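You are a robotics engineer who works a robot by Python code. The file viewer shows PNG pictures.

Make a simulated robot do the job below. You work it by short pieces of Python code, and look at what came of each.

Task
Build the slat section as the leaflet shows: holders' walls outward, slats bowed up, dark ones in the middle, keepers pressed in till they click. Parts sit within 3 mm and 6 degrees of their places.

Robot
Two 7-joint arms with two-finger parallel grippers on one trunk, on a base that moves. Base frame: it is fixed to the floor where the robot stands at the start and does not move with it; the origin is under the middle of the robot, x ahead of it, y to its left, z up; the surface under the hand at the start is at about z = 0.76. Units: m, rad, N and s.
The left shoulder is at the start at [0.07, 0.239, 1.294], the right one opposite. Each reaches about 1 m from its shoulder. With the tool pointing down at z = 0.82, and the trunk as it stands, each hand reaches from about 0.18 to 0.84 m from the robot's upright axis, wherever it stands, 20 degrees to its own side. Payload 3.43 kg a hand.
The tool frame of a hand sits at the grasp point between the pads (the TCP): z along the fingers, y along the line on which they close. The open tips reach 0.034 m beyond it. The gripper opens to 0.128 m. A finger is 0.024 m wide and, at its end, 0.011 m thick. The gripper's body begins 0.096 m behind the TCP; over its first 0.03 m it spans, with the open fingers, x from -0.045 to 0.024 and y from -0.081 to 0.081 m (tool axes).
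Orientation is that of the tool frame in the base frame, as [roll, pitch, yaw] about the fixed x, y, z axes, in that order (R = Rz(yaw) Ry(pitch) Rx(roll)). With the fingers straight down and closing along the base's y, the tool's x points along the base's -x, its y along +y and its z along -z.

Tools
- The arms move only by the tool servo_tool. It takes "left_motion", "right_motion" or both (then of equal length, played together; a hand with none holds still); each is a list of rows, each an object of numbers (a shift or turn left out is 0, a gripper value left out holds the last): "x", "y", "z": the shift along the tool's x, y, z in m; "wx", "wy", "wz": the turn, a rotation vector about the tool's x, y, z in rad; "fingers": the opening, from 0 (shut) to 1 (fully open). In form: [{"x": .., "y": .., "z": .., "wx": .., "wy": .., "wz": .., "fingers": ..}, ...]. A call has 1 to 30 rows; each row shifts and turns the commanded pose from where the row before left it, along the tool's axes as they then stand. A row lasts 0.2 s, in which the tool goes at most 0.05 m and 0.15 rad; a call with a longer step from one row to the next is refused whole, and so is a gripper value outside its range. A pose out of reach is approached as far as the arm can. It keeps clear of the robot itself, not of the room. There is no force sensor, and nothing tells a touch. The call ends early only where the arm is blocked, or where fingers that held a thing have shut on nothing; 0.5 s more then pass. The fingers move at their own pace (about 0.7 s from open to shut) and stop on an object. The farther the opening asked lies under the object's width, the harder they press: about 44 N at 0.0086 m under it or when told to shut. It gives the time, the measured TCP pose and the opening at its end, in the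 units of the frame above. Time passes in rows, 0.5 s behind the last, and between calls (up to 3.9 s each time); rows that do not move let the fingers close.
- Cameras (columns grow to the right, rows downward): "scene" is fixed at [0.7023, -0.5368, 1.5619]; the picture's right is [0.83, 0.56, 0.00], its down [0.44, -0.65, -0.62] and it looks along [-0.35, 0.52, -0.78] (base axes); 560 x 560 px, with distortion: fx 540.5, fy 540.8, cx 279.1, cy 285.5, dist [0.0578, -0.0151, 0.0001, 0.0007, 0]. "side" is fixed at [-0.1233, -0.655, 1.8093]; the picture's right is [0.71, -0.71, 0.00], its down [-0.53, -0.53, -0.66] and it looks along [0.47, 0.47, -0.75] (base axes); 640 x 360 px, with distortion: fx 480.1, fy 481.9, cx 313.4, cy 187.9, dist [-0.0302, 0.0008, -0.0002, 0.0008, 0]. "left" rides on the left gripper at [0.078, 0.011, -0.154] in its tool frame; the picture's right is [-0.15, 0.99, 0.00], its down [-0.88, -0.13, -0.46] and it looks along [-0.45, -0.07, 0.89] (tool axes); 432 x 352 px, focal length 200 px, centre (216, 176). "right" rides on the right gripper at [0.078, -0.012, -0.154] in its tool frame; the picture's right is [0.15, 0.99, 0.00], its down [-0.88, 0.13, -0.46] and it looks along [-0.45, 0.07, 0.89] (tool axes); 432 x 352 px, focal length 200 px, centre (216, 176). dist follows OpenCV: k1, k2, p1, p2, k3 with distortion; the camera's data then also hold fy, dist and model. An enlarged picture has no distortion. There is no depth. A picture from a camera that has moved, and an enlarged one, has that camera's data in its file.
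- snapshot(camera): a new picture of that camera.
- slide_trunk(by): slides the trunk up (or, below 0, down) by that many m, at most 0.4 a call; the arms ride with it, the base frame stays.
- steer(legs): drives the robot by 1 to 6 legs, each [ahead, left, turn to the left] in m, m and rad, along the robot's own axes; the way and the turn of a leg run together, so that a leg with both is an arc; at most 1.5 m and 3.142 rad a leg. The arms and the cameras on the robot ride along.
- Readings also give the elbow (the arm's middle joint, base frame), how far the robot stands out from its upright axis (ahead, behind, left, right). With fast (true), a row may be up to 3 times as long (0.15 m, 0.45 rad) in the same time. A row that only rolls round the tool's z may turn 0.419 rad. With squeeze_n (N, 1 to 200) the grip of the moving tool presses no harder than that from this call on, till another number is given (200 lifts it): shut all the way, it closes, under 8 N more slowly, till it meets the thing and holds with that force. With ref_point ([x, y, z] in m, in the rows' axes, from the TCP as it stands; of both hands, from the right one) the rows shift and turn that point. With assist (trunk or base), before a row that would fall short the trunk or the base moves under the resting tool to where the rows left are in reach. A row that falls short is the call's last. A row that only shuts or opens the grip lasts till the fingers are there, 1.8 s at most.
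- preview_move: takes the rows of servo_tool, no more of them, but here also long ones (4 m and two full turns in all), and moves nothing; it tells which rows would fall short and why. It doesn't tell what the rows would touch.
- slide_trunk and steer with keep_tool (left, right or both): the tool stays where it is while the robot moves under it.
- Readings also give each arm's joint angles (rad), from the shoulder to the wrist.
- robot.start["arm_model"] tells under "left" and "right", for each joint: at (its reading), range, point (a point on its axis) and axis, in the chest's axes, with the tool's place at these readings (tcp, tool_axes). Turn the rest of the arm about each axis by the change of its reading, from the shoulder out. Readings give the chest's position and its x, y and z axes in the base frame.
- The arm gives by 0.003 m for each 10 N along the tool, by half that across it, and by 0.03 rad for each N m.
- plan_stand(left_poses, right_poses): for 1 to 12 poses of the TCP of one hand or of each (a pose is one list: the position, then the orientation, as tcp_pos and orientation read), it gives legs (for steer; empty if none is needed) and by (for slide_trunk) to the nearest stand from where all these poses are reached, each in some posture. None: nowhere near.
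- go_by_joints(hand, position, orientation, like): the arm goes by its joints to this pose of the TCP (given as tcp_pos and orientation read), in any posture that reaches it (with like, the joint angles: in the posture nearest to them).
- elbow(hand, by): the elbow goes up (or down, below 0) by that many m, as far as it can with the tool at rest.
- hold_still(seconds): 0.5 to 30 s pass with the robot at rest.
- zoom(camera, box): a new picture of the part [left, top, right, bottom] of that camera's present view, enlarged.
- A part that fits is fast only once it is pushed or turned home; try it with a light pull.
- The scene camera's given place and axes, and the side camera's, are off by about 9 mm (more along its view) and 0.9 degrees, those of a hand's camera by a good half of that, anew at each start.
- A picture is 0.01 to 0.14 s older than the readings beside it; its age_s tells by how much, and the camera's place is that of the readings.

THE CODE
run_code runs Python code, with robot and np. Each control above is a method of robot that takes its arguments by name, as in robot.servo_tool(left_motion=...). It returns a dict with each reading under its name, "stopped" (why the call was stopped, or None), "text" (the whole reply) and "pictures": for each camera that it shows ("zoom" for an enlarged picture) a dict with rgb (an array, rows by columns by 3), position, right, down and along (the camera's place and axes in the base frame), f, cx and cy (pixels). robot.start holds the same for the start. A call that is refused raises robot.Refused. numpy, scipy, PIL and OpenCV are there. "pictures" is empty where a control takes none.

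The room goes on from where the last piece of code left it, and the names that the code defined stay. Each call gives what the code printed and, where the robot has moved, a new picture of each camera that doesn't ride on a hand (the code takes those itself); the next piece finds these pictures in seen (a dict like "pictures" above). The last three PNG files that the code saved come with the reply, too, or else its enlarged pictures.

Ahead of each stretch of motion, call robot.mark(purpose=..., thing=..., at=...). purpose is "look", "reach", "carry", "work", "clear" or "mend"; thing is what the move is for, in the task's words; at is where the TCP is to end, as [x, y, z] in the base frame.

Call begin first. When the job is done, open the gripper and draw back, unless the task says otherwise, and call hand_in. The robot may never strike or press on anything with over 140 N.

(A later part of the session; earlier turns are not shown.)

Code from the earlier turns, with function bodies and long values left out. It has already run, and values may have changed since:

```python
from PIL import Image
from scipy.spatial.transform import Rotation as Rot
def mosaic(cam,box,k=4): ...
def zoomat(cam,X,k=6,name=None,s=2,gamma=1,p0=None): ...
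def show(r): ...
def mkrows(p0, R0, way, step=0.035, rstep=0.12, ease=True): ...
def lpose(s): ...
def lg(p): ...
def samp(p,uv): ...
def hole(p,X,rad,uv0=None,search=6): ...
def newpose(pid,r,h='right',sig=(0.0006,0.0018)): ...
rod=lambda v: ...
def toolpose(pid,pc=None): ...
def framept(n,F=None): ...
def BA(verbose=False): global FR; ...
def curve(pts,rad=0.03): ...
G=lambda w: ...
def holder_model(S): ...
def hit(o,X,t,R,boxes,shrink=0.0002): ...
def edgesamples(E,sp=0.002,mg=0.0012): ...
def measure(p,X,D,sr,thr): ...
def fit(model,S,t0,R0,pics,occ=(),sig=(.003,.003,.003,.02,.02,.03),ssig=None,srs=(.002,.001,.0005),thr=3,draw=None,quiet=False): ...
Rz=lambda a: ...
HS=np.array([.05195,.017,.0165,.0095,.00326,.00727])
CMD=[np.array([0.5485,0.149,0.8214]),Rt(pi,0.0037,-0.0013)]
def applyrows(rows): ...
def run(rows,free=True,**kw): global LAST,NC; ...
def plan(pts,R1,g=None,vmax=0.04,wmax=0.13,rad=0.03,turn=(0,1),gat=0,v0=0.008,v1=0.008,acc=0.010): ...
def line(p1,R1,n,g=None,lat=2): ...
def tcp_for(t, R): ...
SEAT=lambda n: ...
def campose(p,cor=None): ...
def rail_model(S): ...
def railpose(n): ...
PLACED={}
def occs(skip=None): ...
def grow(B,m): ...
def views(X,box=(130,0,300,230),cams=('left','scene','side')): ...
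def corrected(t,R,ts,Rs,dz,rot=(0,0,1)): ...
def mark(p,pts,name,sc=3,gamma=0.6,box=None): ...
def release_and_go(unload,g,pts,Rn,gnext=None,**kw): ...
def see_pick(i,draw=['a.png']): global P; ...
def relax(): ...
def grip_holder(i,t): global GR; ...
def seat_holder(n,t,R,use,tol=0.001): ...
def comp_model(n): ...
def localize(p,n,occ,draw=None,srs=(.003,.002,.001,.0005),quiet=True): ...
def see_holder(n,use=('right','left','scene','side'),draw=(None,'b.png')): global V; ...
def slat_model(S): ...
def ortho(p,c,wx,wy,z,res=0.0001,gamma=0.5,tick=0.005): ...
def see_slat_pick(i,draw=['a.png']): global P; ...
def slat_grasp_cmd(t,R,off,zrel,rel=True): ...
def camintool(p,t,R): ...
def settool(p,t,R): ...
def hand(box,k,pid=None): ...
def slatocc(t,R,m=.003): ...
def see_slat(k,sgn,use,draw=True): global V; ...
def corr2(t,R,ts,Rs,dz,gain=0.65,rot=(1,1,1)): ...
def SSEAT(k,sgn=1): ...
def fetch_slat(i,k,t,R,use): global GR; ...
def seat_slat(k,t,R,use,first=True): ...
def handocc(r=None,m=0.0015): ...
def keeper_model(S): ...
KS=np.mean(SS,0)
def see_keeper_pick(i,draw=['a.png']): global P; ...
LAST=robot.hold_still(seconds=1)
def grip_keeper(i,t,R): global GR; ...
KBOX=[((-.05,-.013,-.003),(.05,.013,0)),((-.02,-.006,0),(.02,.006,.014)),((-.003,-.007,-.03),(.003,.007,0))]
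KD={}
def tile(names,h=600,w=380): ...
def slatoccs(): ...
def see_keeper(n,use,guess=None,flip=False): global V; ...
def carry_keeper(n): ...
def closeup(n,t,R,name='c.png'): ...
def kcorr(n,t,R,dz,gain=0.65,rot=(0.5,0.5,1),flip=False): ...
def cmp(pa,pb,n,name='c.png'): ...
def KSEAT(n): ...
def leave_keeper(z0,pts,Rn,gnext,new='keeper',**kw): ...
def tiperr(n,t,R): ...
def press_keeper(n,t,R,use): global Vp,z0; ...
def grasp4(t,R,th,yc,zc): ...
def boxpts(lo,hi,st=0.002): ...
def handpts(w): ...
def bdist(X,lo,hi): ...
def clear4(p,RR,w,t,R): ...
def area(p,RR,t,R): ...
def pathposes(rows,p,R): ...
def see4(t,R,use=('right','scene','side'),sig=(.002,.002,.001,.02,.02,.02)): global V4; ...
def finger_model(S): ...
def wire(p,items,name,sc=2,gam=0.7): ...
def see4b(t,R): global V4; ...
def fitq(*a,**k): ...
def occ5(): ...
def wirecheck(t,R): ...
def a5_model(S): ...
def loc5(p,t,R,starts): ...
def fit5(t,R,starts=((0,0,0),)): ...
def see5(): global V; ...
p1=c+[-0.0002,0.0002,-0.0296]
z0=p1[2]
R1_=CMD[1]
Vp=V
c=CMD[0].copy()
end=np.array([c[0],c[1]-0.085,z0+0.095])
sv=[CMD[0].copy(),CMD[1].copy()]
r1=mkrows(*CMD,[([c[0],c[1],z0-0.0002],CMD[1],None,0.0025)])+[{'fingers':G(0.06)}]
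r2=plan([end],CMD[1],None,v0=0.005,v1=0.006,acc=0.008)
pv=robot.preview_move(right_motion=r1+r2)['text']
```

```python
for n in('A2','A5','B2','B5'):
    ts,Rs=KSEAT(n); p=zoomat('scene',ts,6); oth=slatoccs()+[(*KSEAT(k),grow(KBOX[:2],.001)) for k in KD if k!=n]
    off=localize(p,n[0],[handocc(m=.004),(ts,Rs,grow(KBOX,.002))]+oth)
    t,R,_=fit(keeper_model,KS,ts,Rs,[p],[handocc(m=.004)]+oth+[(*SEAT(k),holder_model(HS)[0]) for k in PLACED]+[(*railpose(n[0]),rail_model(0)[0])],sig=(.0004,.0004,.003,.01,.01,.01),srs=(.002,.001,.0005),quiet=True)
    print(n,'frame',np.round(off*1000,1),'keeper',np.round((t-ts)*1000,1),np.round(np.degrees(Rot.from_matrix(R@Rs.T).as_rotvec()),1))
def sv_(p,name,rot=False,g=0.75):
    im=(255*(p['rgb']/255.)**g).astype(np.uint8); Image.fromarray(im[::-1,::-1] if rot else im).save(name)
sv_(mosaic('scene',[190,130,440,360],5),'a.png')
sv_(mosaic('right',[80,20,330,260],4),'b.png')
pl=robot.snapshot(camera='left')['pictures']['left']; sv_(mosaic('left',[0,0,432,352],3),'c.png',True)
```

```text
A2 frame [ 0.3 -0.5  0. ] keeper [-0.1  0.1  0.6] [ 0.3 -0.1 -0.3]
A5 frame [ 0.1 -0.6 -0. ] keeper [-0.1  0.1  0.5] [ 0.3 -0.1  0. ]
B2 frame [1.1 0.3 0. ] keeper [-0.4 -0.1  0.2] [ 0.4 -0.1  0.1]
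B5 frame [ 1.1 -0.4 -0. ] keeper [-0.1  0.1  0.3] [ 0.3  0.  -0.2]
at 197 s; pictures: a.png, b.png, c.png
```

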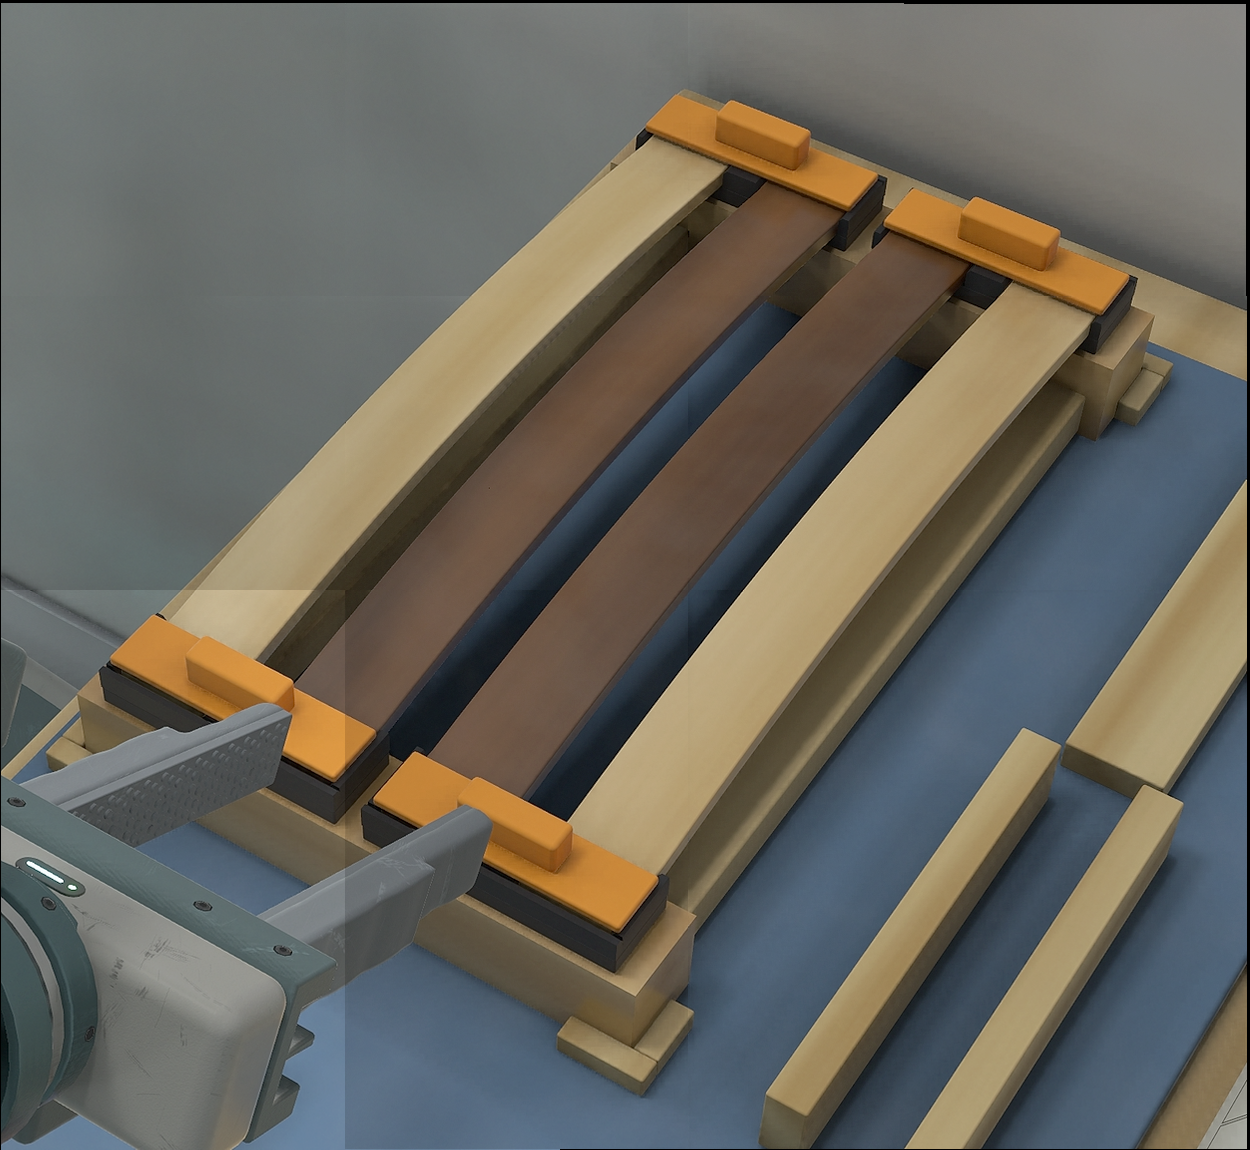

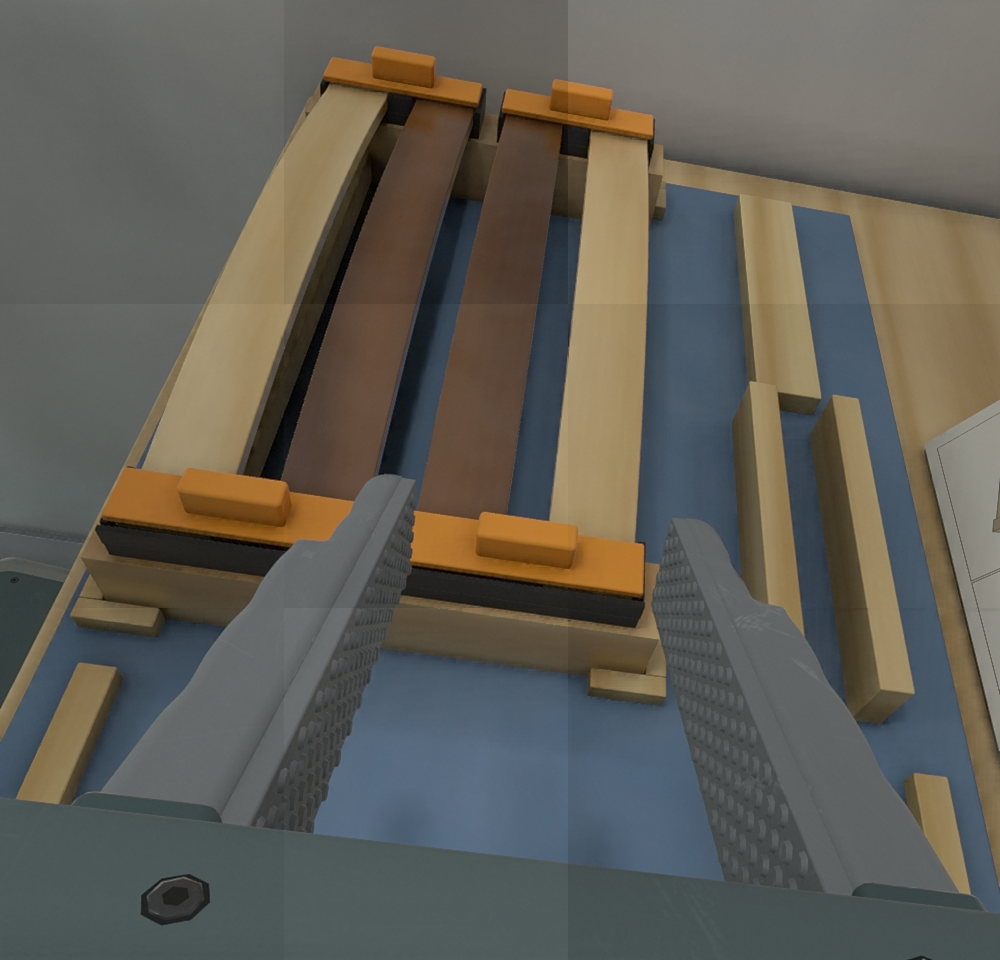

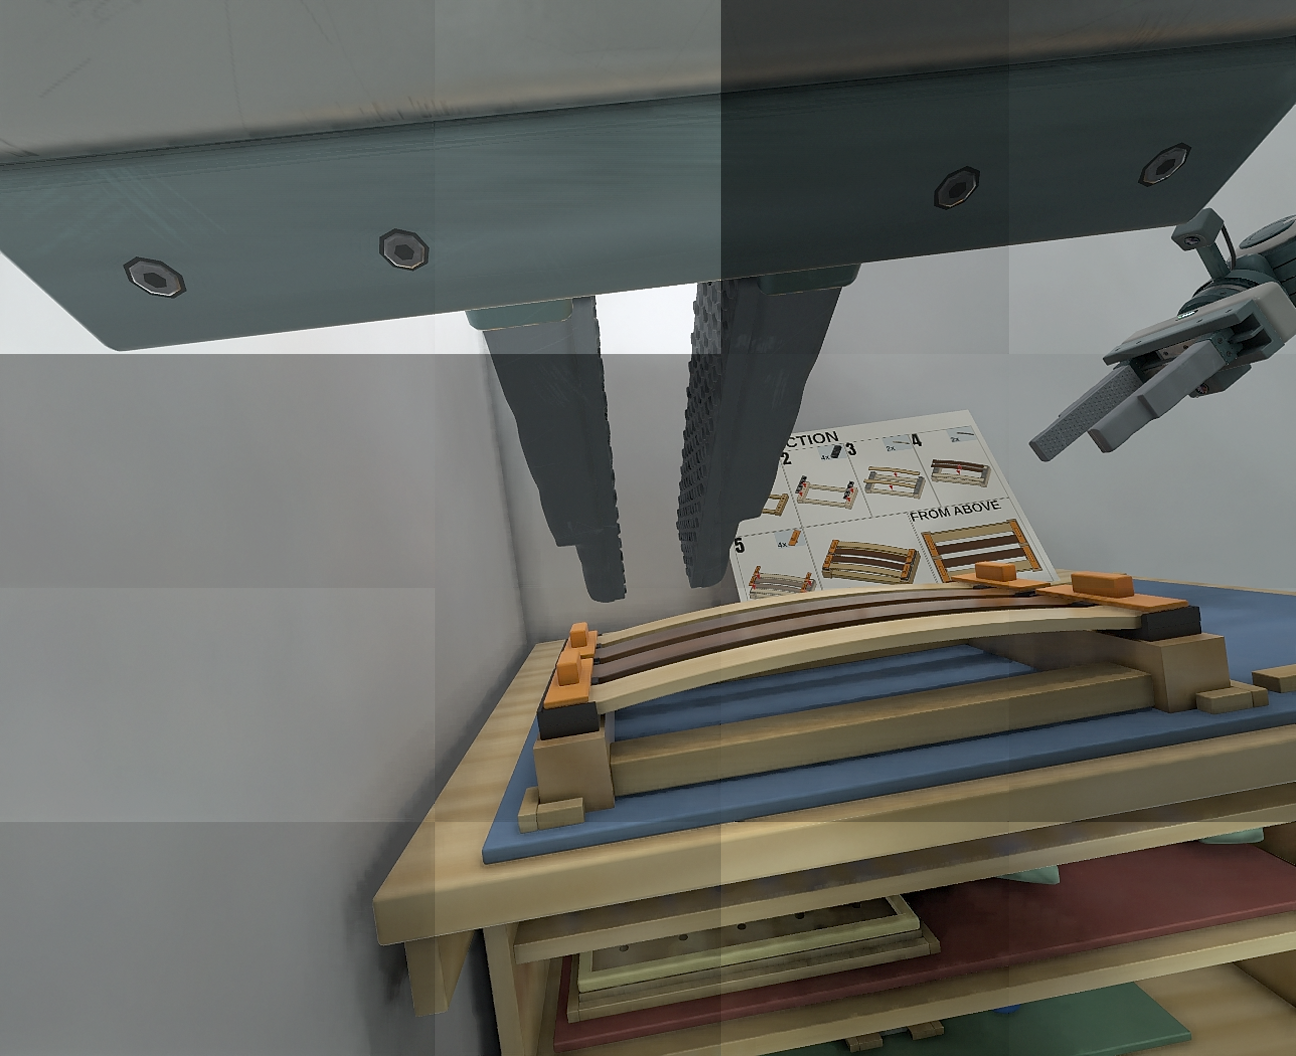

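Request:
hand_in()

```text
Handed in.
```

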